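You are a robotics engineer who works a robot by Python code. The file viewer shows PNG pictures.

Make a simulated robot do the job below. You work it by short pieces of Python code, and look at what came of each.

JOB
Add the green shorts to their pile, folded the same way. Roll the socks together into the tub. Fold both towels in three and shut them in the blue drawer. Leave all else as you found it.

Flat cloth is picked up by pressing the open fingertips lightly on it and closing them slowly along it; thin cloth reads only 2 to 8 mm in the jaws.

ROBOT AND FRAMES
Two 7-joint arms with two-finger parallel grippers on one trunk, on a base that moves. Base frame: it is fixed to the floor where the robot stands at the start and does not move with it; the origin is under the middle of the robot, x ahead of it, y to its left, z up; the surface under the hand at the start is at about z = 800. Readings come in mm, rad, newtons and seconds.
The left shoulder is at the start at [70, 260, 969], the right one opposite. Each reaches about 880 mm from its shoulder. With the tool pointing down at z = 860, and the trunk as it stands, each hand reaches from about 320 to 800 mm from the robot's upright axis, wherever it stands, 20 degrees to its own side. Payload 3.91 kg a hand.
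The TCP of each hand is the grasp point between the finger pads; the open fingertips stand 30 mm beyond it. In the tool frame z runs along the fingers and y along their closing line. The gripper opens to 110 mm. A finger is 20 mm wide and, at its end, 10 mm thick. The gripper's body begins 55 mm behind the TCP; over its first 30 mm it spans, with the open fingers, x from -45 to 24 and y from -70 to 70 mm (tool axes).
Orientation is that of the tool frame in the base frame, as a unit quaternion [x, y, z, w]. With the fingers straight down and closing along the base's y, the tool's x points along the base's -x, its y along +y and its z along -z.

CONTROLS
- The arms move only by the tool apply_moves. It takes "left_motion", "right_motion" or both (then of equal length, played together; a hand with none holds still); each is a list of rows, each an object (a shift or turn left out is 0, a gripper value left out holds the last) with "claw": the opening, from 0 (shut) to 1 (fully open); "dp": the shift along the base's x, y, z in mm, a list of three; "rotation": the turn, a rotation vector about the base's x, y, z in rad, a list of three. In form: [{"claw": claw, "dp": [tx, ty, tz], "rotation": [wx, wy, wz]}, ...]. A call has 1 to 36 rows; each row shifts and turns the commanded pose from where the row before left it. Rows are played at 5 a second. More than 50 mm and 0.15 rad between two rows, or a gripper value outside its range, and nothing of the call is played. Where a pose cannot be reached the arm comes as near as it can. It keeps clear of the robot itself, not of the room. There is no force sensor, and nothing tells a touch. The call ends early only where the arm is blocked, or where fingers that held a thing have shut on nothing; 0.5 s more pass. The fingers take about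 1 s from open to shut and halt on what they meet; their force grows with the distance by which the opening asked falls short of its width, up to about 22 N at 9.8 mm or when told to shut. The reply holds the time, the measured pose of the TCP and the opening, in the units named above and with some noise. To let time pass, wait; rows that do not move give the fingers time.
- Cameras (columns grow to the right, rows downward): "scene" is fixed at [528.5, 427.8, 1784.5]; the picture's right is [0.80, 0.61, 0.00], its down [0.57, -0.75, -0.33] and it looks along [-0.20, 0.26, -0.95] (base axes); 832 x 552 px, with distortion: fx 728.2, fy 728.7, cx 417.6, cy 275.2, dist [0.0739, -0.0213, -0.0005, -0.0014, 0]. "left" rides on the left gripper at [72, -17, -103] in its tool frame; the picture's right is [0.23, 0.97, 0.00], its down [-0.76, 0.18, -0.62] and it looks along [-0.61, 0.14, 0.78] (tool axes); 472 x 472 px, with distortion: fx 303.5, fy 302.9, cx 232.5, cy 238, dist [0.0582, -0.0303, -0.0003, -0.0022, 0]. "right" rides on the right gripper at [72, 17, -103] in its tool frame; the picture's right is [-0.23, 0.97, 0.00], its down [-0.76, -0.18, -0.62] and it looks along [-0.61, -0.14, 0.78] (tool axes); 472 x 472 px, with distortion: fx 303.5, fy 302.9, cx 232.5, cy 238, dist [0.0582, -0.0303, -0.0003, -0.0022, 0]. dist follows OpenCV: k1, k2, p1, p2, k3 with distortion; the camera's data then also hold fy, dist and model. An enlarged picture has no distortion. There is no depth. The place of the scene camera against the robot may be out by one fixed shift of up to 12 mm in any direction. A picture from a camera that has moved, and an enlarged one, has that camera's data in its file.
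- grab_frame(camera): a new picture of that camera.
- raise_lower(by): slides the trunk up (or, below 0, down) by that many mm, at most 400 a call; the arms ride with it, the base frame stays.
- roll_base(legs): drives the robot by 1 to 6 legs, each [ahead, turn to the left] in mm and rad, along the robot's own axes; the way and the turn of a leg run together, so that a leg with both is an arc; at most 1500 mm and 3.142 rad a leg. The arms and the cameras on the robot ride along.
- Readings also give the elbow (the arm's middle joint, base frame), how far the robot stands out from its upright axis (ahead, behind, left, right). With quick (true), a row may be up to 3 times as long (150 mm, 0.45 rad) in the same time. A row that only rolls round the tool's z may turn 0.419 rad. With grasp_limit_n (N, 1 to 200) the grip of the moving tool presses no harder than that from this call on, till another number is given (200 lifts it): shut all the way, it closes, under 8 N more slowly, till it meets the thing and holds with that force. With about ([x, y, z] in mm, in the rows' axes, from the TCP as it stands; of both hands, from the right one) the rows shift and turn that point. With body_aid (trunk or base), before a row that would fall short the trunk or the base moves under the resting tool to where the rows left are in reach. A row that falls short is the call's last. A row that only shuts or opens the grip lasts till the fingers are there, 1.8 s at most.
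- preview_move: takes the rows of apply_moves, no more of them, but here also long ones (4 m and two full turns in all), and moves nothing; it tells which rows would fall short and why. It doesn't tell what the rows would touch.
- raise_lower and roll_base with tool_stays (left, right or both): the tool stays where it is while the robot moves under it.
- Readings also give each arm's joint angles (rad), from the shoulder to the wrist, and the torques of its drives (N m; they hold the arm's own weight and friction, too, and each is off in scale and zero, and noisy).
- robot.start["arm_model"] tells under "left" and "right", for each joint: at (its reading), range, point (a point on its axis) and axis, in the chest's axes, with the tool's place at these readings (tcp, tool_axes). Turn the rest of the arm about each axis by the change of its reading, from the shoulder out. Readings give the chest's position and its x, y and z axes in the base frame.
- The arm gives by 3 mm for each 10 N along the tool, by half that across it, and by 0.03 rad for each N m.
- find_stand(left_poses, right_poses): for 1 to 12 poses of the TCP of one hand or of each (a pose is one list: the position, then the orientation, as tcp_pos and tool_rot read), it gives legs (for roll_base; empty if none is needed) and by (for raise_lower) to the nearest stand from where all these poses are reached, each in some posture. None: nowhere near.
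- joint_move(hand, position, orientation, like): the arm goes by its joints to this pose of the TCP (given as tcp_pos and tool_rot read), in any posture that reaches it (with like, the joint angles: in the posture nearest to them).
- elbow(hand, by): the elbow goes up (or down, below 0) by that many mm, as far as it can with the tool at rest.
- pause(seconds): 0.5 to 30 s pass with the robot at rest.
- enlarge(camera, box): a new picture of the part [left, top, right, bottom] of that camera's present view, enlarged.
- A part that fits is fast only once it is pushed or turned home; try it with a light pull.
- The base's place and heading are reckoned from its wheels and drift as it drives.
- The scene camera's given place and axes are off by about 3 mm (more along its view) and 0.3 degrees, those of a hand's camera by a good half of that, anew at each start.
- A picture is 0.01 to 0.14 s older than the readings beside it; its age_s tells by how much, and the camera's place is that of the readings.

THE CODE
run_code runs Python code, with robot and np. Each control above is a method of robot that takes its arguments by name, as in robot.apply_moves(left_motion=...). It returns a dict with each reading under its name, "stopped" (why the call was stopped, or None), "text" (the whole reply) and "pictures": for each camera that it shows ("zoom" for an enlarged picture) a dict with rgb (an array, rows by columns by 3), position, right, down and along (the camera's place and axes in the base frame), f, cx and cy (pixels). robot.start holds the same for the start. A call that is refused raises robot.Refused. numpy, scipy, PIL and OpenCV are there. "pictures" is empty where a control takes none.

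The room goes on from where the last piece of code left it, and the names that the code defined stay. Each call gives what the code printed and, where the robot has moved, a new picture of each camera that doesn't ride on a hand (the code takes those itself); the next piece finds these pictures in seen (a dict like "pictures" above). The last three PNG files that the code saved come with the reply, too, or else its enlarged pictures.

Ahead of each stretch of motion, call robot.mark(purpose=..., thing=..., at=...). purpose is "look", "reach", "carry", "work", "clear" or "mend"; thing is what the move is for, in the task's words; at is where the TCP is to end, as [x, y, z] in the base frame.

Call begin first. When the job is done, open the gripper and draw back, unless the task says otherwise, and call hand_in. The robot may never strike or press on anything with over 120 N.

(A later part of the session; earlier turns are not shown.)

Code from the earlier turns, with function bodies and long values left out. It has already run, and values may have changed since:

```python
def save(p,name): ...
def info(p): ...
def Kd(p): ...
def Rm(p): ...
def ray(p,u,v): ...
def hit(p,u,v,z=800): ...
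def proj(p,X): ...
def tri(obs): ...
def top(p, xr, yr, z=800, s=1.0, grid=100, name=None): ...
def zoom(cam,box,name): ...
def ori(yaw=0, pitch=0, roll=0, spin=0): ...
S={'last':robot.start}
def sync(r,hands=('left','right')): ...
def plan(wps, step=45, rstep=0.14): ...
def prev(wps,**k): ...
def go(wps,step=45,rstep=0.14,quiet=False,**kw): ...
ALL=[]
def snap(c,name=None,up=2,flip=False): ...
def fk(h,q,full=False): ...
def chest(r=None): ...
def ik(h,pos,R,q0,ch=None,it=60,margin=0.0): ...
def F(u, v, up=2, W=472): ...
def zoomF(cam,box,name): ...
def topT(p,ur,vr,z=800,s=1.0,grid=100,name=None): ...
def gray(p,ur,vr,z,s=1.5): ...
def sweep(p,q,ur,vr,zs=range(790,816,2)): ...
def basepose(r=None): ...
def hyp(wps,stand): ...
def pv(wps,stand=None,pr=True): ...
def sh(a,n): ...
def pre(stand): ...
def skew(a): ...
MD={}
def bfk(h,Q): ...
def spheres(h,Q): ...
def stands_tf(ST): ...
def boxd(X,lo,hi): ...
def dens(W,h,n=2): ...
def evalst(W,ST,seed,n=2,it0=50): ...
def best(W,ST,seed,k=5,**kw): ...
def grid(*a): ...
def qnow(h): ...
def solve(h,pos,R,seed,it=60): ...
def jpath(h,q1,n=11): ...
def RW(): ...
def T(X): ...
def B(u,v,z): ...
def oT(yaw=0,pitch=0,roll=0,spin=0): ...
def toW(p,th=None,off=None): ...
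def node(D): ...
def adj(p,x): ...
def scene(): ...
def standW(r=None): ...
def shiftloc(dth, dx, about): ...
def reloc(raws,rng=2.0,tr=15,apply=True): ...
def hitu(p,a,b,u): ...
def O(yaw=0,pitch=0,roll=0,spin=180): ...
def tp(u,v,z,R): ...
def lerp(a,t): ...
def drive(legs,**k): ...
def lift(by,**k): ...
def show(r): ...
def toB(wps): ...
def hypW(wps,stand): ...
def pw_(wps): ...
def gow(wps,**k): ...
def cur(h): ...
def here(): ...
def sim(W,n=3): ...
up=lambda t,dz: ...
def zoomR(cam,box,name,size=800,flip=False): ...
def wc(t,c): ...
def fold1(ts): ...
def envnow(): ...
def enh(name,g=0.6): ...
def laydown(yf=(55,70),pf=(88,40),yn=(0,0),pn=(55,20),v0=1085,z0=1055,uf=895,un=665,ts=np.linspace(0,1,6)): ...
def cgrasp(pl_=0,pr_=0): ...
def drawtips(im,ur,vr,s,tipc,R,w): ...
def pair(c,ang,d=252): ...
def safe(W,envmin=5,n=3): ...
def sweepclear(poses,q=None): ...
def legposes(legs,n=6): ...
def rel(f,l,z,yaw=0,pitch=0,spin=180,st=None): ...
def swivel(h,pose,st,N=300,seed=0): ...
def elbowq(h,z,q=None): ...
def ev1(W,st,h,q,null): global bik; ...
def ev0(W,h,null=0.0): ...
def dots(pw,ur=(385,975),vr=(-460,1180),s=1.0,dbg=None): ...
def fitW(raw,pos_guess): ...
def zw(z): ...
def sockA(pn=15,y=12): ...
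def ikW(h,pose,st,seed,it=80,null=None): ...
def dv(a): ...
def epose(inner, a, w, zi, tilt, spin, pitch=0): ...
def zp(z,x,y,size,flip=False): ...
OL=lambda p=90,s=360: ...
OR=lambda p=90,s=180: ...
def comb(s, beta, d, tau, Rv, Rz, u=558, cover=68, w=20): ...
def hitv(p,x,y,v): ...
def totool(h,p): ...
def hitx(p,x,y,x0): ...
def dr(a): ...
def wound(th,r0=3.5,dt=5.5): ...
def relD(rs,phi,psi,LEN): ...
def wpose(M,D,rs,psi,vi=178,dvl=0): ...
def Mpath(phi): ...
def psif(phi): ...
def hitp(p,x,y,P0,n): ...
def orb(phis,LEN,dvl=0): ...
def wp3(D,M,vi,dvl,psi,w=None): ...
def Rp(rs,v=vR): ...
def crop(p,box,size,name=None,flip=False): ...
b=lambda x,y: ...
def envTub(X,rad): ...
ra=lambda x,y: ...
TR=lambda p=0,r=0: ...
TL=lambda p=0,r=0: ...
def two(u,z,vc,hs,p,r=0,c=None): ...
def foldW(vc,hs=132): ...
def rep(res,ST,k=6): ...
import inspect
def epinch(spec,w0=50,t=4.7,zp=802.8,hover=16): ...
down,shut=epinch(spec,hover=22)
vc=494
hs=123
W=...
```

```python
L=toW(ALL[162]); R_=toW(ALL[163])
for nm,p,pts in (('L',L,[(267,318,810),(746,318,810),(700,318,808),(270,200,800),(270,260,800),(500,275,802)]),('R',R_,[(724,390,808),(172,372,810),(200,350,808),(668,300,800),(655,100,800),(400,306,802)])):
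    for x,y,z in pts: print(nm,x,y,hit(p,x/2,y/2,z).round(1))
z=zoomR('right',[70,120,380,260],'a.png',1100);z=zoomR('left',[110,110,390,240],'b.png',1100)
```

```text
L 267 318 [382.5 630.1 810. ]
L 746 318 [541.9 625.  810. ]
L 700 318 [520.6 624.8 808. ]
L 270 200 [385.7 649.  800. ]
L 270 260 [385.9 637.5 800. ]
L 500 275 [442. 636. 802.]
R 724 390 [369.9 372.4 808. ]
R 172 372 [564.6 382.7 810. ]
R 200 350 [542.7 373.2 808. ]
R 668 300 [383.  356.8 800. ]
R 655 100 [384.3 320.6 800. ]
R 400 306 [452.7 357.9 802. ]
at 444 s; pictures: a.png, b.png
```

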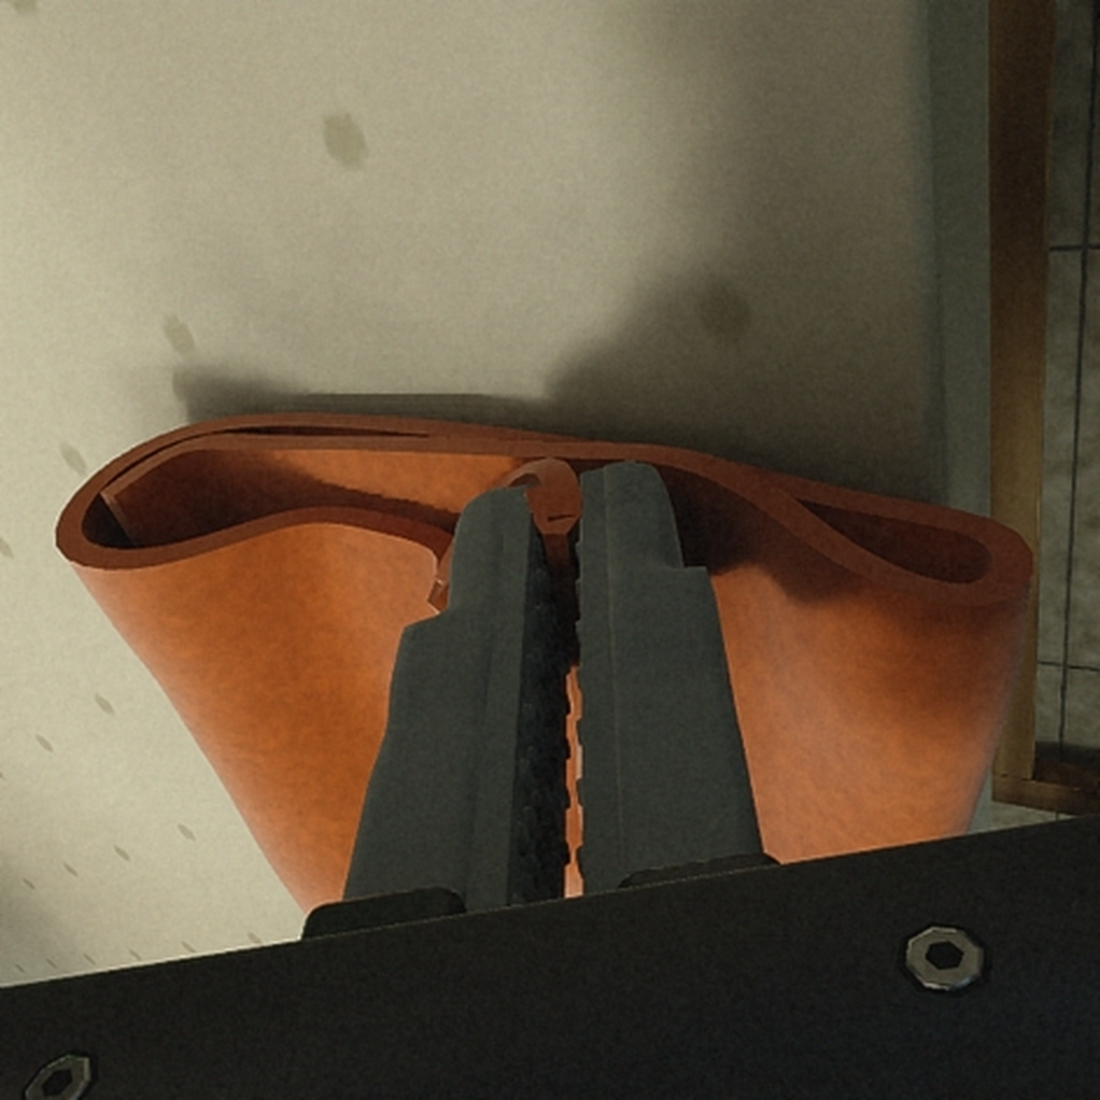

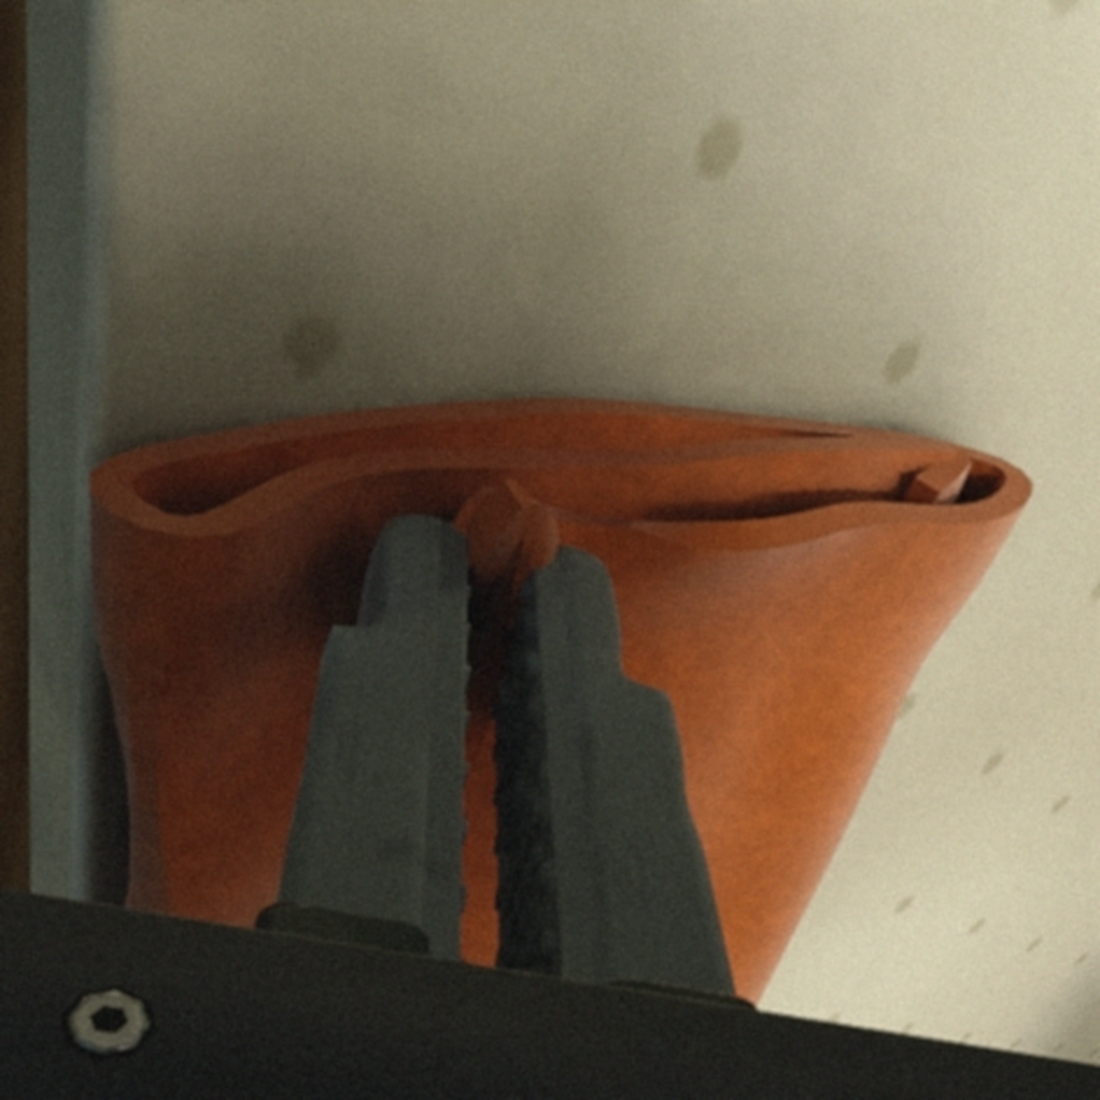

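```python
W=[dict(left=tp(394,615,812,TL(30)),right=tp(400,371,812.5,TR(30)),n=5)]
if safe(W):
    robot.mark(purpose='work',thing='orange towel',at=B(*W[-1]['left'][0]).tolist())
    gow(W,step=25)
    snap('left','b.png'); snap('right','c.png'); s=scene(); top(s,(320,600),(300,700),810,2.4,grid=50,name='a.png')
```

```text
arms [38.0, 17.0]
left err [0.0, 0.0] env [78.0, 95.0] min [78.] q end [ 1.54 -0.28 -2.52  2.32 -1.42 -0.9   2.8 ]
right err [0.0, 0.0] env [78.0, 92.0] min [78.] q end [ 1.55 -0.25 -2.47  2.29 -1.39 -0.88  2.7 ]
None every row is in reach
t 445.6 stopped: None chest z 1239.3
  left tip [395.7 614.3 813.7] z [ 0.51 -0.   -0.86] y [0.86 0.   0.51] w 6.3 elb [ 442.  621. 1208.] q [ 1.56 -0.29 -2.53  2.33 -1.4  -0.9   2.81]
  right tip [401.2 370.4 813.6] z [ 0.5   0.   -0.86] y [-0.86  0.01 -0.5 ] w 4.6 elb [ 443.  339. 1214.] q [ 1.57 -0.26 -2.48  2.29 -1.36 -0.87  2.69]
pic 164 left [ 68. 742. 920.]
pic 165 right [193. 374. 920.]
at 446 s; pictures: scene, b.png, c.png, a.png
```

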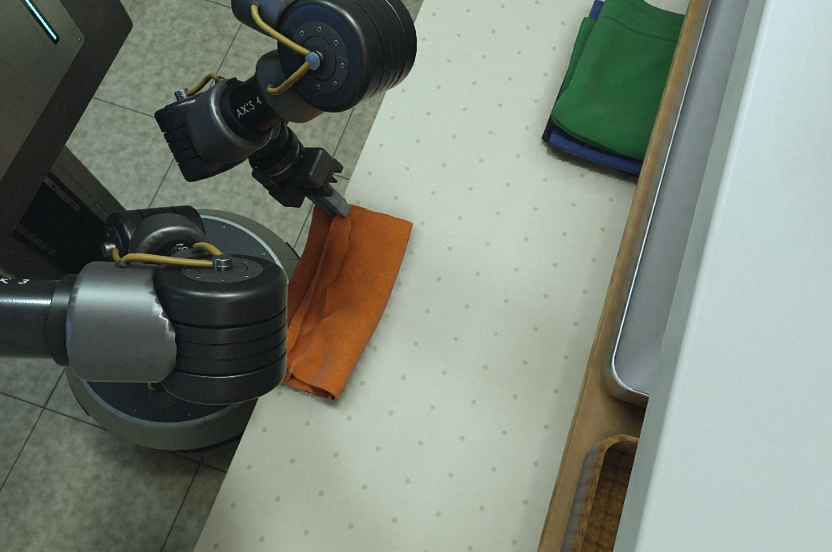

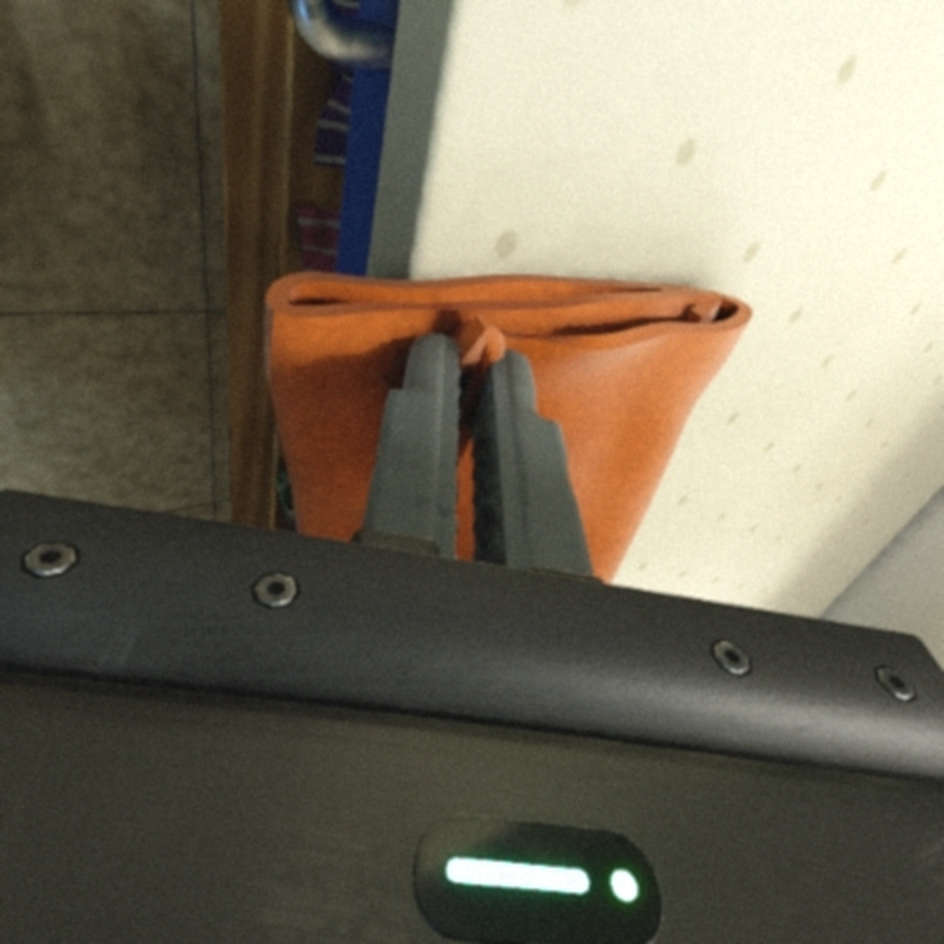

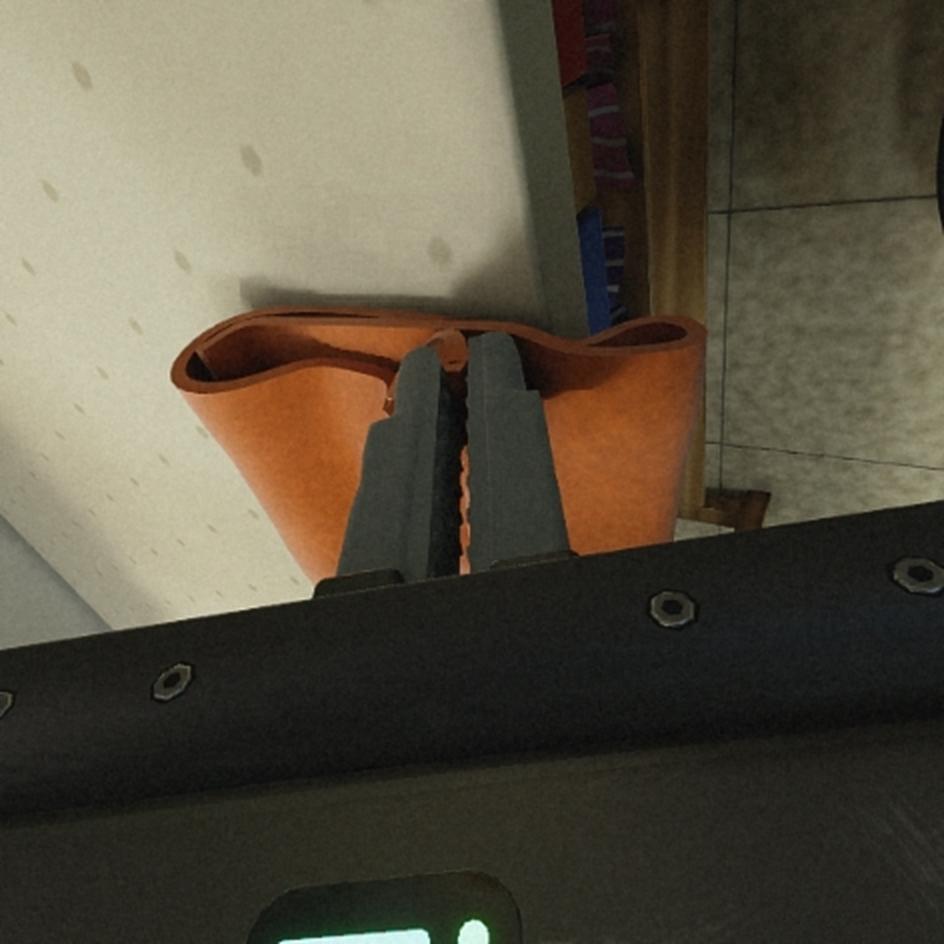

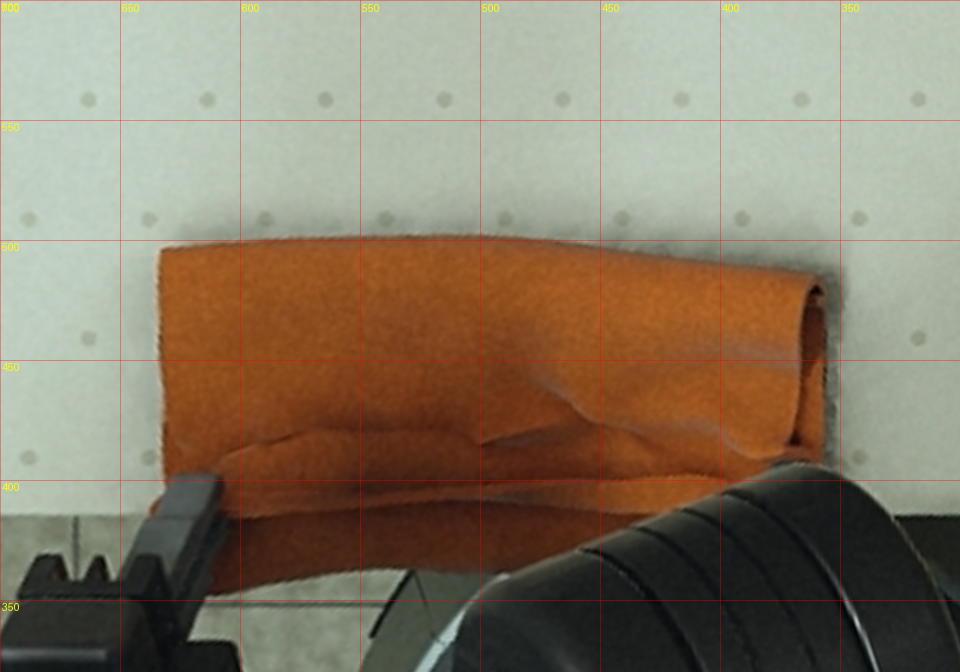

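```python
W=[dict(left=tp(386,615,820,TL(25)),right=tp(390,371,820,TR(25)),n=2),dict(left=tp(383,615,826,TL(22))+(.22,),right=tp(387,371,826,TR(22))+(.22,),n=2),dict(left=tp(372,616,836,TL(18))+(.36,),right=tp(375,370,836,TR(18))+(.36,),n=2),dict(left=tp(365,665,890,TL(15))+(.42,),right=tp(365,320,890,TR(15))+(.42,))]
if safe(W):
    robot.mark(purpose='clear',thing='orange towel',at=B(*W[-1]['left'][0]).tolist())
    gow(W,step=30)
    snap('left','b.png'); snap('right','c.png'); s=scene(); top(s,(320,600),(300,700),810,2.4,grid=50,name='a.png')
```

```text
arms [17.0, 33.0, 45.0, 59.0, 170.0]
left err [0.0, 0.0, 0.0, 0.0, 12.0] env [95.0, 108.0, 115.0, 131.0, 177.0] min [95.] q end [ 1.97 -0.04 -2.57  2.51 -0.73 -0.63  2.2 ]
right err [0.0, 0.0, 0.0, 0.0, 6.0] env [92.0, 106.0, 113.0, 129.0, 180.0] min [92.] q end [ 1.98 -0.08 -2.57  2.51 -0.71 -0.63  2.21]
None left hand would fall short: row 4 (row 4: joint 3, 4 at its end (1 is at the shoulder); short by 19.0 mm and 0.017 rad; the last pose is in reach with the trunk moved by 50.0 mm; with body_aid the robot looks for a place from which the rows are in reach)
right hand would fall short: row 4 (row 4: joint 3, 4 at its end (1 is at the shoulder); short by 5.0 mm and 0.0 rad; the last pose is in reach with the trunk moved by 50.0 mm; with body_aid the robot looks for a place from which the rows are in reach)
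at 446 s; pictures: scene
```

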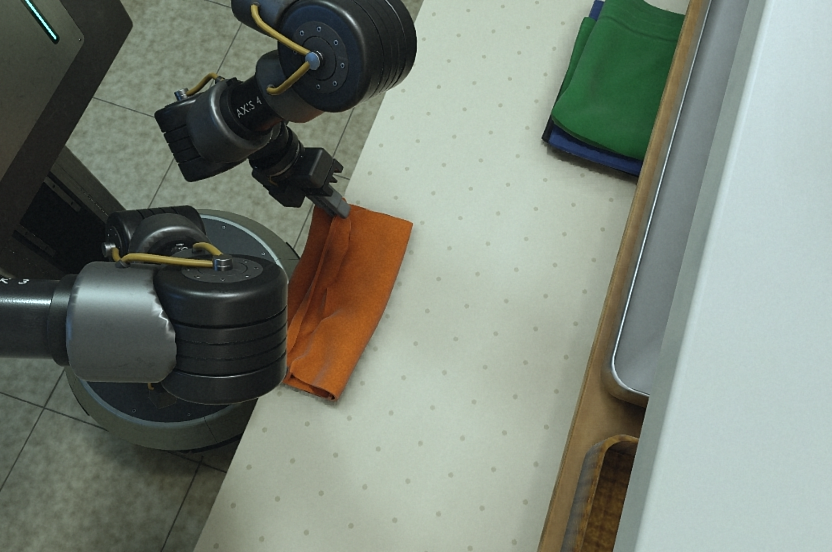

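```python
W[-1]=dict(left=tp(372,630,865,TL(12))+(.42,),right=tp(372,356,865,TR(12))+(.42,))
if safe(W):
    robot.mark(purpose='clear',thing='orange towel',at=B(*W[-1]['left'][0]).tolist())
    gow(W,step=30)
    snap('left','b.png'); snap('right','c.png'); s=scene(); top(s,(320,600),(300,700),810,2.4,grid=50,name='a.png')
```

```text
arms [17.0, 33.0, 45.0, 59.0, 112.0]
left err [0.0, 0.0, 0.0, 0.0, 0.0] env [95.0, 108.0, 115.0, 131.0, 158.0] min [95.] q end [ 1.74  0.09 -2.24  2.42 -1.12 -0.52  2.23]
right err [0.0, 0.0, 0.0, 0.0, 0.0] env [92.0, 106.0, 113.0, 129.0, 158.0] min [92.] q end [ 1.74  0.07 -2.23  2.4  -1.12 -0.5   2.22]
None every row is in reach
t 448.1 stopped: None chest z 1239.3
  left tip [371.9 629.3 866.1] z [ 0.21 -0.   -0.98] y [ 0.98 -0.    0.21] w 45.8 elb [ 463.  758. 1283.] q [ 1.74  0.1  -2.23  2.43 -1.13 -0.52  2.23]
  right tip [372.6 356.  865.8] z [ 0.21 -0.   -0.98] y [-0.98  0.   -0.21] w 46.4 elb [ 459.  225. 1284.] q [ 1.74  0.07 -2.22  2.4  -1.13 -0.5   2.23]
pic 166 left [ 76. 761. 993.]
pic 167 right [205. 363. 992.]
at 448 s; pictures: scene, b.png, c.png, a.png
```

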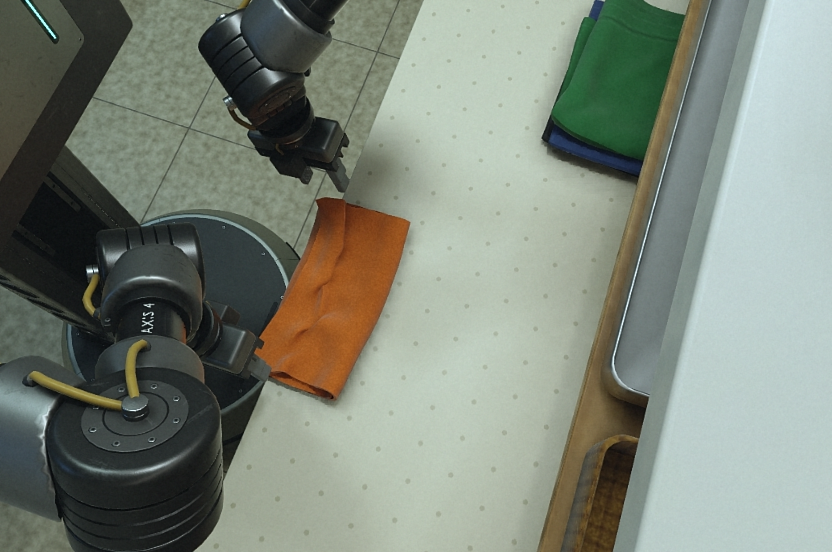

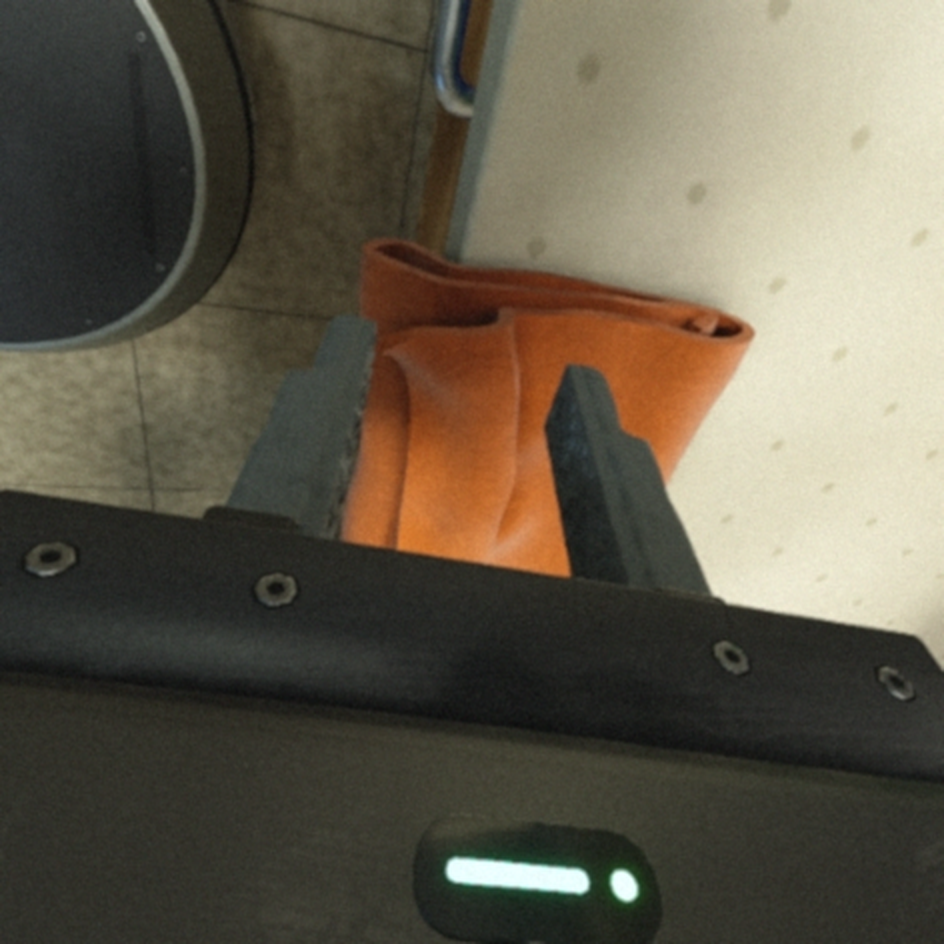

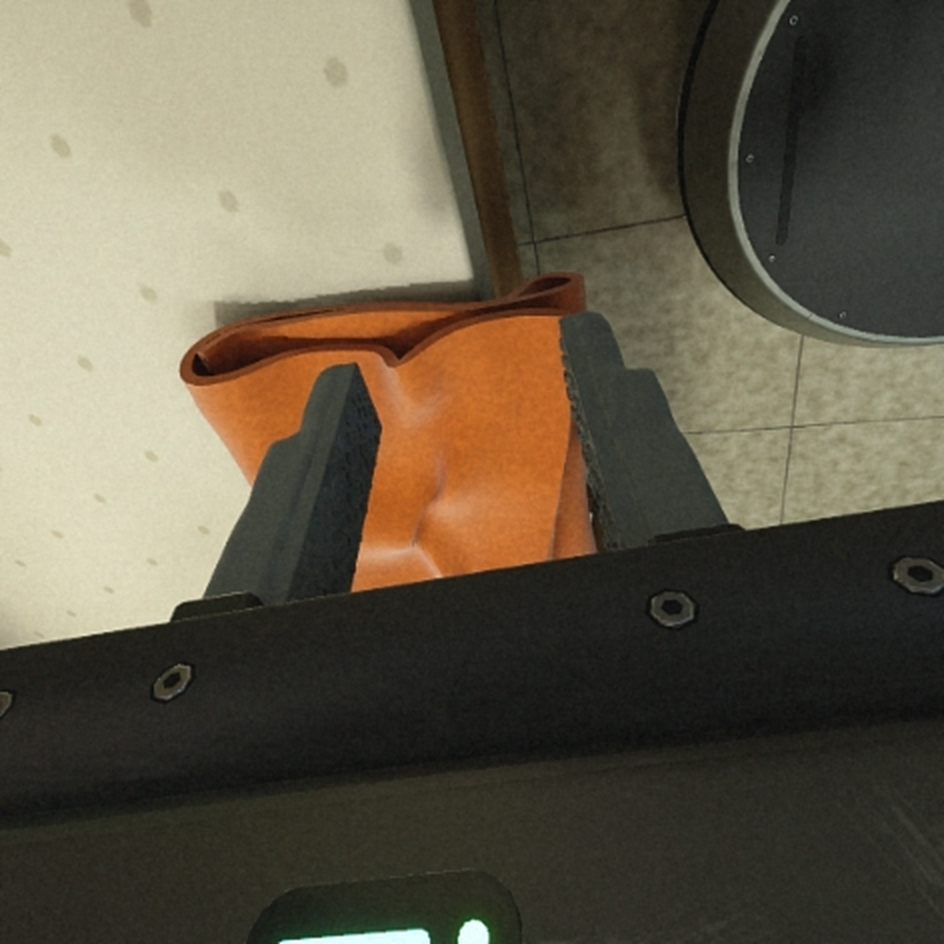

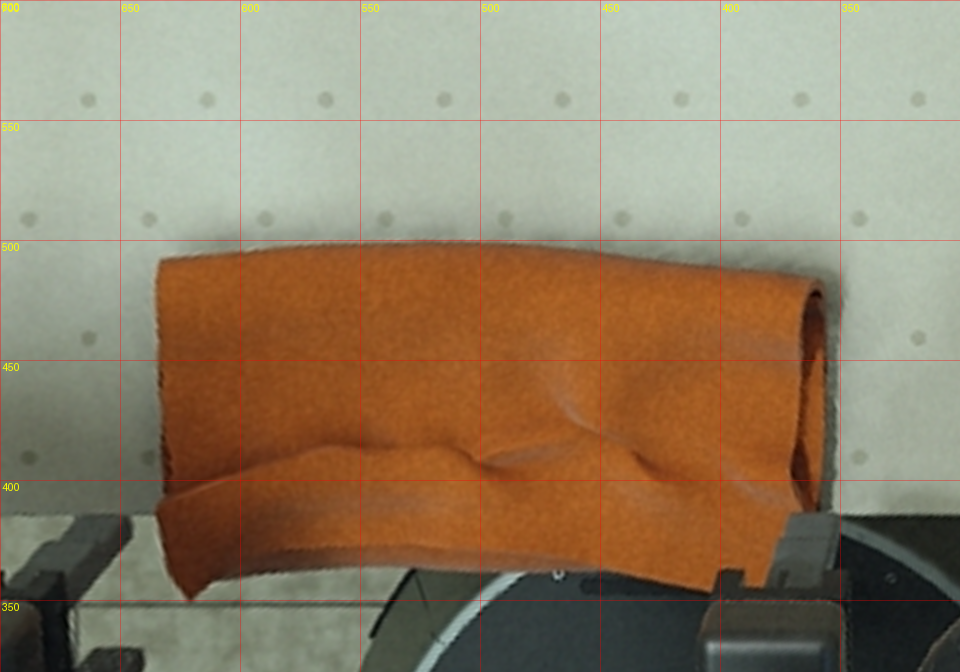

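```python
X,e=tri([(toW(ALL[164]),322/2,30/2),(toW(ALL[166]),452/2,97/2)]);print(X.round(),e)
print(MD['left']['lo'],MD['left']['hi'])
z=zoomR('left',[170,0,290,90],'a.png',700)
```

```text
[390. 667. 721.] [0.19737104568074038, 0.19737104568078442]
[-1.15192 -0.40143 -2.56563  0.03491 -1.46608 -2.00713 -3.00197] [2.96706 2.56563 2.56563 2.51327 1.46608 2.00713 3.00197]
at 448 s; pictures: a.png
```

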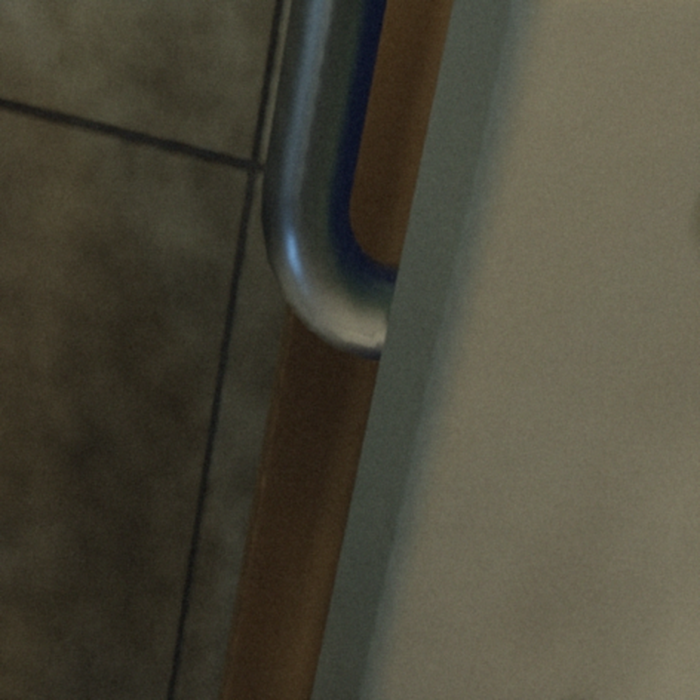

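```python
def simAt(W,du,dz,n=3,dvv=0):
    hs_=[h for h in('left','right') if any(h in w for w in W)];st={h:(cur(h)[0]+np.array([du,dvv,dz]),cur(h)[1]) for h in('left','right')};W2=[dict(st)]
    for w in W:
        for h in hs_:
            if h in w: st[h]=w[h][:2]
        W2.append(dict(st))
    a=np.array(here(),float)+[du,dvv,0,dz]
    r=evalst(W2,[a],{h:qnow(h) for h in st},n=n,it0=3)
    print('stand',a.round(),'arms',r['arms'][::n,0].round().tolist())
    for h in hs_: print('  ',h,'err',r[h]['errs'][::n,0].round().tolist(),'mar',r[h]['mar'].round(2),'tr',r[h]['tr'].round(),'env',r[h]['env'].round())
    return r
def Wdr(p=70):
    return [dict(left=tp(320,735,745,TL(p))),dict(left=tp(400,735,716,TL(p))),dict(left=tp(250,735,716,TL(p))),dict(left=tp(100,735,716,TL(p))),dict(left=tp(50,735,735,TL(p))),dict(left=tp(60,720,850,TL(p-10))),
      two(320,840,494,115,60),two(380,803,494,115,60),two(370,900,510,115,45),two(300,950,560,115,15),two(300,850,570,115,10),two(180,705,570,115,10),two(180,850,570,115,10)]
for du in (-120,-160,-200):
    for dz in (0,-80):
        r=simAt(Wdr(),du,dz)
print(r['left']['Q'][::3,0].round(2))
```

```text
stand [-105.  491.   -0. 1239.] arms [112.0, 262.0, 243.0, 229.0, 296.0, 256.0, 321.0, 86.0, 72.0, 69.0, 133.0, 126.0, 98.0, 107.0]
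   left err [0.0, 10.0, 0.0, 141.0, 176.0, 259.0, 191.0, 0.0, 0.0, 0.0, 89.0, 53.0, 0.0, 34.0] mar [0.] tr [-54.] env [51.]
   right err [0.0, 0.0, 0.0, 0.0, 0.0, 0.0, 0.0, 136.0, 143.0, 0.0, 0.0, 0.0, 0.0, 0.0] mar [0.] tr [34.] env [126.]
stand [-105.  491.   -0. 1159.] arms [112.0, 118.0, 245.0, 270.0, 314.0, 321.0, 321.0, 88.0, 72.0, 82.0, 142.0, 133.0, 95.0, 119.0]
   left err [0.0, 283.0, 15.0, 84.0, 195.0, 276.0, 432.0, 0.0, 0.0, 3.0, 201.0, 130.0, 0.0, 134.0] mar [0.] tr [-75.] env [51.]
   right err [0.0, 0.0, 0.0, 0.0, 0.0, 0.0, 0.0, 118.0, 90.0, 0.0, 0.0, 0.0, 0.0, 0.0] mar [0.] tr [27.] env [100.]
stand [-145.  491.   -0. 1239.] arms [112.0, 251.0, 228.0, 267.0, 243.0, 292.0, 309.0, 78.0, 19.0, 81.0, 140.0, 125.0, 108.0, 112.0]
   left err [0.0, 4.0, 121.0, 25.0, 193.0, 194.0, 154.0, 0.0, 0.0, 0.0, 96.0, 53.0, 0.0, 17.0] mar [0.] tr [-52.] env [65.]
   right err [0.0, 0.0, 0.0, 0.0, 0.0, 0.0, 0.0, 120.0, 168.0, 0.0, 0.0, 0.0, 0.0, 0.0] mar [0.] tr [31.] env [109.]
stand [-145.  491.   -0. 1159.] arms [112.0, 106.0, 230.0, 215.0, 303.0, 321.0, 321.0, 77.0, 68.0, 89.0, 160.0, 143.0, 103.0, 128.0]
   left err [0.0, 254.0, 0.0, 171.0, 162.0, 234.0, 363.0, 0.0, 0.0, 0.0, 185.0, 114.0, 0.0, 225.0] mar [0.] tr [-41.] env [44.]
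   right err [0.0, 0.0, 0.0, 0.0, 0.0, 0.0, 0.0, 84.0, 92.0, 0.0, 0.0, 0.0, 0.0, 0.0] mar [0.] tr [30.] env [112.]
stand [-185.  491.   -0. 1239.] arms [112.0, 242.0, 222.0, 261.0, 280.0, 236.0, 302.0, 70.0, 86.0, 99.0, 139.0, 121.0, 114.0, 121.0]
   left err [0.0, 0.0, 85.0, 0.0, 115.0, 215.0, 119.0, 0.0, 0.0, 0.0, 116.0, 44.0, 0.0, 31.0] mar [0.] tr [-51.] env [84.]
   right err [0.0, 0.0, 0.0, 0.0, 0.0, 0.0, 0.0, 56.0, 0.0, 0.0, 0.0, 0.0, 0.0, 0.0] mar [0.] tr [35.] env [97.]
stand [-185.  491.   -0. 1159.] arms [112.0, 252.0, 212.0, 213.0, 279.0, 311.0, 320.0, 69.0, 62.0, 101.0, 137.0, 134.0, 111.0, 129.0]
   left err [0.0, 0.0, 18.0, 161.0, 146.0, 182.0, 223.0, 0.0, 0.0, 0.0, 186.0, 125.0, 0.0, 98.0] mar [0.] tr [-32.] env [60.]
   right err [0.0, 0.0, 0.0, 0.0, 0.0, 0.0, 0.0, 64.0, 5.0, 0.0, 0.0, 0.0, 0.0, 0.0] mar [0.] tr [30.] env [95.]
[[ 1.73  0.09 -2.23  2.42 -1.13 -0.52  2.23]
 [ 1.23  0.45 -2.33  2.04 -1.17 -1.89  1.86]
 [ 1.29  0.17 -2.57  1.7  -1.47 -1.67  2.45]
 [ 1.29  0.22 -2.57  2.1  -0.44 -2.01  1.63]
 [ 1.07  0.41 -2.57  2.24 -0.72 -2.01  1.6 ]
 [ 0.04  0.78 -1.01  2.51 -1.47 -2.01  1.05]
 [ 0.03  0.79 -0.98  2.51 -1.47 -2.01  1.28]
 [ 1.    0.53 -1.63  2.28 -0.38 -1.77  0.43]
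 [ 1.15  0.48 -1.78  2.04 -0.51 -1.55  0.7 ]
 [ 0.48  0.2  -0.59  2.22 -0.06 -1.87 -0.89]
 [ 0.26 -0.15 -0.03  2.26 -0.24 -2.01 -1.34]
 [ 0.18  0.05 -0.24  2.14  0.11 -2.01 -1.41]
 [-0.09  0.1  -0.31  2.26  0.03 -1.98 -1.27]
 [ 1.08  0.61 -2.04  2.51  1.47 -2.01 -1.01]]
at 448 s; pictures: none, as the robot has not moved
```

```python
Wl=[dict(left=tp(320,735,745,TL(72))),dict(left=tp(400,735,716,TL(72))),dict(left=tp(250,735,716,TL(60))),dict(left=tp(100,735,712,TL(45))),dict(left=tp(60,735,760,TL(45))),dict(left=tp(150,700,860,TL(50)))]
Wt=[two(320,840,494,115,60),two(380,803,494,115,60),two(370,900,510,115,45),two(300,950,560,115,20),two(300,850,570,115,15),two(180,705,570,115,15),two(180,850,570,115,15)]
ST=grid([-300,-260,-220,-180,-140,-100],[491],[0],[1150,1240,1300,1380])
sd=dict(left=np.array([0.3,0.3,-0.3,1.6,0,0,-1.3]),right=np.array([0.3,0.3,-0.3,1.6,0,0,-1.3]))
r=best(Wl+Wt,ST,{'left':sd['left']},k=8); rep(r,ST)
r=best(Wt,ST,sd,k=8); rep(r,ST)
```

```text
[-300.  491.    0. 1300.] score 21.0 arms 200.0 ('l', 'err', 0.0, 'mar', 0.08, 'env', 53.0, 'tr', 1.0)
[-220.  491.    0. 1380.] score 1.0 arms 200.0 ('l', 'err', 0.0, 'mar', 0.19, 'env', 53.0, 'tr', -19.0)
[-260.  491.    0. 1300.] score -12.0 arms 200.0 ('l', 'err', 0.0, 'mar', 0.0, 'env', 53.0, 'tr', -32.0)
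[-180.  491.    0. 1380.] score -30.0 arms 200.0 ('l', 'err', 0.0, 'mar', 0.13, 'env', 53.0, 'tr', -50.0)
[-260.  491.    0. 1380.] score -37.0 arms 200.0 ('l', 'err', 21.0, 'mar', 0.24, 'env', 64.0, 'tr', -19.0)
[-140.  491.    0. 1380.] score -38.0 arms 200.0 ('l', 'err', 0.0, 'mar', 0.11, 'env', 53.0, 'tr', -58.0)
[-220.  491.    0. 1300.] score -45.0 arms 200.0 ('l', 'err', 14.0, 'mar', 0.0, 'env', 53.0, 'tr', -42.0)
[-300.  491.    0. 1150.] score -104.0 arms 200.0 ('l', 'err', 27.0, 'mar', 0.0, 'env', 53.0, 'tr', -75.0)
left [ 0.11  0.19 -0.47  1.24  0.35 -0.1  -1.24] [ 0.17  0.12 -0.38  1.99  0.27 -1.86 -1.44]
[-300.  491.    0. 1300.] sc 21.0 [('l', 0.69, 2.2, 0.08, 6, 0, 0)]
[-220.  491.    0. 1380.] sc 1.0 [('l', 0.32, 2.07, 0.19, 6, 0, -19)]
[-260.  491.    0. 1300.] sc -12.0 [('l', 0.92, 2.28, 0.0, 6, 0, -32)]
[-180.  491.    0. 1380.] sc -30.0 [('l', 0.65, 2.12, 0.13, 6, 0, -50)]
[-260.  491.    0. 1380.] sc -37.0 [('l', 0.38, 2.03, 0.24, 6, 20, -19)]
[-140.  491.    0. 1380.] sc -38.0 [('l', 0.83, 2.17, 0.11, 6, 0, -58)]
[-260.  491.    0. 1300.] score 6.0 arms 114.0 ('l', 'err', 0.0, 'mar', 0.0, 'env', 97.0, 'tr', 17.0) ('r', 'err', 0.0, 'mar', 0.01, 'env', 97.0, 'tr', -14.0)
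[-300.  491.    0. 1300.] score 1.0 arms 114.0 ('l', 'err', 0.0, 'mar', 0.08, 'env', 97.0, 'tr', 18.0) ('r', 'err', 0.0, 'mar', 0.11, 'env', 97.0, 'tr', -19.0)
[-300.  491.    0. 1380.] score 1.0 arms 114.0 ('l', 'err', 0.0, 'mar', 0.3, 'env', 97.0, 'tr', 18.0) ('r', 'err', 0.0, 'mar', 0.24, 'env', 97.0, 'tr', -19.0)
[-260.  491.    0. 1380.] score -16.0 arms 114.0 ('l', 'err', 0.0, 'mar', 0.25, 'env', 97.0, 'tr', 18.0) ('r', 'err', 0.0, 'mar', 0.26, 'env', 97.0, 'tr', -36.0)
[-220.  491.    0. 1380.] score -18.0 arms 114.0 ('l', 'err', 0.0, 'mar', 0.2, 'env', 97.0, 'tr', 1.0) ('r', 'err', 0.0, 'mar', 0.17, 'env', 97.0, 'tr', -38.0)
[-220.  491.    0. 1300.] score -22.0 arms 103.0 ('l', 'err', 14.0, 'mar', 0.0, 'env', 97.0, 'tr', 2.0) ('r', 'err', 6.0, 'mar', 0.0, 'env', 97.0, 'tr', -3.0)
[-180.  491.    0. 1380.] score -30.0 arms 99.0 ('l', 'err', 0.0, 'mar', 0.14, 'env', 97.0, 'tr', -35.0) ('r', 'err', 0.0, 'mar', 0.09, 'env', 97.0, 'tr', -50.0)
[-300.  491.    0. 1240.] score -60.0 arms 114.0 ('l', 'err', 31.0, 'mar', 0.0, 'env', 97.0, 'tr', 17.0) ('r', 'err', 8.0, 'mar', 0.0, 'env', 97.0, 'tr', 5.0)
left [ 0.14  0.12 -0.78  1.7   0.76 -0.76 -1.53] [ 0.14  0.26 -0.58  2.1   0.49 -1.89 -1.43]
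right [ 0.15  0.11 -0.79  1.69  0.77 -0.76 -1.54] [ 0.43  0.12 -1.1   1.89  0.63 -1.92 -1.08]
[-260.  491.    0. 1300.] sc 6.0 [('l', 1.4, 2.1, 0.0, 6, 0, 16), ('r', 1.39, 1.89, 0.01, 6, 0, -14)]
[-300.  491.    0. 1300.] sc 1.0 [('l', 1.26, 1.99, 0.08, 6, 0, 17), ('r', 1.25, 1.78, 0.11, 6, 0, -19)]
[-300.  491.    0. 1380.] sc 1.0 [('l', 0.88, 1.79, 0.3, 6, 0, 18), ('r', 0.86, 1.6, 0.24, 2, 0, -19)]
[-260.  491.    0. 1380.] sc -16.0 [('l', 1.06, 1.91, 0.25, 6, 0, 17), ('r', 1.05, 1.7, 0.26, 6, 0, -35)]
[-220.  491.    0. 1380.] sc -18.0 [('l', 1.21, 2.01, 0.2, 6, 0, 0), ('r', 1.2, 1.78, 0.17, 6, 0, -37)]
[-220.  491.    0. 1300.] sc -22.0 [('l', 1.53, 2.21, 0.0, 6, 13, 1), ('r', 1.52, 2.01, 0.0, 6, 6, -3)]
at 448 s; pictures: none, as the robot has not moved
```

```python
def Wdr2(p=72):
    return [dict(left=tp(310,735,750,TL(p))),dict(left=tp(400,735,716,TL(p))),dict(left=tp(250,735,714,TL(55))),dict(left=tp(98,735,710,TL(35))),dict(left=tp(70,735,760,TL(30))),dict(left=tp(150,700,860,TL(35)),right=tp(150,370,860,TR(35)))]+Wt
for du in (-270,-320,-370):
    for dz in (0,-70):
        r=simAt(Wdr2(),du,dz)
r=simAt(Wdr2(),-320,0);print(r['left']['Q'][::3,0].round(2));print(r['right']['Q'][::3,0].round(2))
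```

```text
stand [-255.  491.   -0. 1239.] arms [112.0, 227.0, 200.0, 196.0, 232.0, 280.0, 162.0, 79.0, 114.0, 114.0, 114.0, 114.0, 114.0, 97.0]
   left err [0.0, 19.0, 120.0, 176.0, 0.0, 0.0, 0.0, 0.0, 0.0, 0.0, 0.0, 0.0, 0.0, 0.0] mar [0.] tr [41.] env [97.]
   right err [0.0, 0.0, 0.0, 0.0, 0.0, 0.0, 0.0, 0.0, 0.0, 0.0, 0.0, 0.0, 0.0, 0.0] mar [0.] tr [38.] env [97.]
stand [-255.  491.   -0. 1169.] arms [112.0, 228.0, 192.0, 210.0, 278.0, 278.0, 165.0, 64.0, 114.0, 110.0, 114.0, 114.0, 105.0, 99.0]
   left err [0.0, 0.0, 149.0, 29.0, 0.0, 19.0, 36.0, 0.0, 0.0, 0.0, 0.0, 0.0, 0.0, 0.0] mar [0.] tr [43.] env [94.]
   right err [0.0, 0.0, 0.0, 0.0, 0.0, 0.0, 5.0, 0.0, 0.0, 0.0, 0.0, 0.0, 0.0, 0.0] mar [0.] tr [21.] env [97.]
stand [-305.  491.   -0. 1239.] arms [112.0, 305.0, 321.0, 295.0, 278.0, 273.0, 179.0, 114.0, 114.0, 114.0, 114.0, 114.0, 114.0, 111.0]
   left err [0.0, 0.0, 0.0, 0.0, 0.0, 0.0, 0.0, 0.0, 0.0, 0.0, 0.0, 0.0, 0.0, 0.0] mar [0.] tr [61.] env [53.]
   right err [0.0, 0.0, 0.0, 0.0, 0.0, 0.0, 0.0, 0.0, 0.0, 0.0, 0.0, 0.0, 0.0, 0.0] mar [0.11] tr [66.] env [97.]
stand [-305.  491.   -0. 1169.] arms [112.0, 195.0, 233.0, 277.0, 271.0, 269.0, 183.0, 108.0, 114.0, 114.0, 125.0, 115.0, 114.0, 133.0]
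   left err [0.0, 130.0, 122.0, 0.0, 1.0, 0.0, 0.0, 0.0, 0.0, 0.0, 89.0, 25.0, 0.0, 87.0] mar [0.] tr [-22.] env [89.]
   right err [0.0, 0.0, 0.0, 0.0, 0.0, 0.0, 0.0, 0.0, 0.0, 0.0, 0.0, 0.0, 0.0, 0.0] mar [0.11] tr [57.] env [97.]
stand [-355.  491.   -0. 1239.] arms [112.0, 312.0, 314.0, 299.0, 279.0, 271.0, 183.0, 114.0, 114.0, 114.0, 114.0, 114.0, 114.0, 114.0]
   left err [0.0, 0.0, 0.0, 0.0, 0.0, 0.0, 0.0, 0.0, 0.0, 0.0, 0.0, 0.0, 0.0, 0.0] mar [0.01] tr [85.] env [53.]
   right err [0.0, 0.0, 0.0, 0.0, 0.0, 0.0, 0.0, 0.0, 0.0, 0.0, 0.0, 0.0, 0.0, 0.0] mar [0.11] tr [67.] env [97.]
stand [-355.  491.   -0. 1169.] arms [112.0, 290.0, 321.0, 280.0, 272.0, 229.0, 175.0, 114.0, 114.0, 114.0, 114.0, 112.0, 114.0, 114.0]
   left err [0.0, 0.0, 0.0, 0.0, 0.0, 0.0, 0.0, 0.0, 0.0, 0.0, 0.0, 0.0, 0.0, 0.0] mar [0.08] tr [86.] env [53.]
   right err [0.0, 0.0, 0.0, 0.0, 0.0, 0.0, 0.0, 0.0, 0.0, 0.0, 0.0, 0.0, 0.0, 0.0] mar [0.11] tr [68.] env [97.]
stand [-305.  491.   -0. 1239.] arms [112.0, 305.0, 321.0, 295.0, 278.0, 273.0, 179.0, 114.0, 114.0, 114.0, 114.0, 114.0, 114.0, 111.0]
   left err [0.0, 0.0, 0.0, 0.0, 0.0, 0.0, 0.0, 0.0, 0.0, 0.0, 0.0, 0.0, 0.0, 0.0] mar [0.] tr [61.] env [53.]
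   right err [0.0, 0.0, 0.0, 0.0, 0.0, 0.0, 0.0, 0.0, 0.0, 0.0, 0.0, 0.0, 0.0, 0.0] mar [0.11] tr [66.] env [97.]
[[ 1.73  0.09 -2.23  2.42 -1.13 -0.52  2.23]
 [ 0.96  0.49 -2.36  1.42  1.15 -0.96 -0.24]
 [ 0.81  0.41 -1.91  0.99  0.7  -0.63 -0.09]
 [ 0.71  0.68 -1.83  1.67  0.72 -0.94 -0.39]
 [ 0.56  0.84 -1.72  2.08  0.49 -1.21 -0.35]
 [-0.31  0.31 -0.2   2.28 -0.33 -1.4  -0.88]
 [-0.02  0.17 -0.26  2.35 -0.15 -1.71 -1.11]
 [ 1.27  0.4  -2.08  1.78 -0.06 -1.33  0.53]
 [ 1.19  0.34 -2.03  1.48  0.03 -1.11  0.4 ]
 [ 1.04  0.39 -1.1   1.62 -1.16 -1.14  0.65]
 [ 1.72  0.45 -1.85  1.74 -1.24 -0.24  1.28]
 [ 1.61  0.41 -2.03  1.58 -1.03 -0.21  1.17]
 [ 1.25  0.46 -2.04  1.73 -0.9  -0.61  1.18]
 [ 1.61  0.48 -2.04  2.06 -1.14 -0.44  1.54]]
[[ 1.73  0.07 -2.22  2.4  -1.13 -0.5   2.22]
 [ 1.74  0.07 -2.23  2.4  -1.11 -0.5   2.22]
 [ 1.74  0.07 -2.23  2.4  -1.11 -0.5   2.22]
 [ 1.74  0.07 -2.23  2.4  -1.11 -0.5   2.22]
 [ 1.74  0.07 -2.23  2.4  -1.11 -0.5   2.22]
 [ 1.74  0.07 -2.23  2.4  -1.11 -0.5   2.22]
 [ 1.7  -0.09 -2.37  2.24 -1.29 -0.84  2.41]
 [ 1.48  0.14 -2.3   1.72 -0.75 -1.24  1.46]
 [ 1.35  0.19 -2.27  1.45 -0.24 -1.09  0.9 ]
 [ 1.32  0.29 -1.56  1.55 -1.1  -0.96  1.01]
 [ 1.74  0.07 -1.88  1.52 -1.24 -0.17  1.44]
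 [ 1.6  -0.01 -2.04  1.32 -1.06 -0.12  1.35]
 [ 1.26  0.01 -2.06  1.47 -1.02 -0.52  1.45]
 [ 1.62  0.01 -2.03  1.81 -1.17 -0.31  1.77]]
at 448 s; pictures: none, as the robot has not moved
```

```python
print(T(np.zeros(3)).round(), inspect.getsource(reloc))
robot.mark(purpose='reach',thing='blue drawer',at=B(385,735,721).tolist())
r=drive([(-380,0)])
a=snap('left','b.png'); b=snap('right','c.png')
```

```text
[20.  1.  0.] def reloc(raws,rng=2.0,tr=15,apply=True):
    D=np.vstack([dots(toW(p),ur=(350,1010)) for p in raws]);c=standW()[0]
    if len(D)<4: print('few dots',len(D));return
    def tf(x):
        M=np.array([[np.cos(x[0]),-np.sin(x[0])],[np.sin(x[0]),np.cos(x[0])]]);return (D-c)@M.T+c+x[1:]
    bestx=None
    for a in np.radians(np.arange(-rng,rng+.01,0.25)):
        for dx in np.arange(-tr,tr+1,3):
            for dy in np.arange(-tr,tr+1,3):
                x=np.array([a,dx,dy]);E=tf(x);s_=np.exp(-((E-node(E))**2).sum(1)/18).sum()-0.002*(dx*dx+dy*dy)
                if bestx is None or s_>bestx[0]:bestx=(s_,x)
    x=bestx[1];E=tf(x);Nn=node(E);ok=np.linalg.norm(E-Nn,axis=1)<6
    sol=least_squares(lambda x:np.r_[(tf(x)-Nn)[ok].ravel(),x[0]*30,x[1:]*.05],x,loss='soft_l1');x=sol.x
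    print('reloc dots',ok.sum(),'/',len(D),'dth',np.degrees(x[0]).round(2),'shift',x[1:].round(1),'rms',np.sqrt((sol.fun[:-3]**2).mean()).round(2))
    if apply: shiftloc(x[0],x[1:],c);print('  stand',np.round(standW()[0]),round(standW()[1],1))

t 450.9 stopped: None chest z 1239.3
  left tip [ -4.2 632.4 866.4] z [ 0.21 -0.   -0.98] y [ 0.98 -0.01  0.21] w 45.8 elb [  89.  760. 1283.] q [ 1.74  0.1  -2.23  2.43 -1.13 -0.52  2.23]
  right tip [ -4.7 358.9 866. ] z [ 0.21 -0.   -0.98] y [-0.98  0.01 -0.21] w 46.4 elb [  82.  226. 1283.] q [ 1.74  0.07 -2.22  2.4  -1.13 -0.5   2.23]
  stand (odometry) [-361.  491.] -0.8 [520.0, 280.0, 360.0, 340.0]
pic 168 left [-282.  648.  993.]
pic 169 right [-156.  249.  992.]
at 451 s; pictures: scene, b.png, c.png
```

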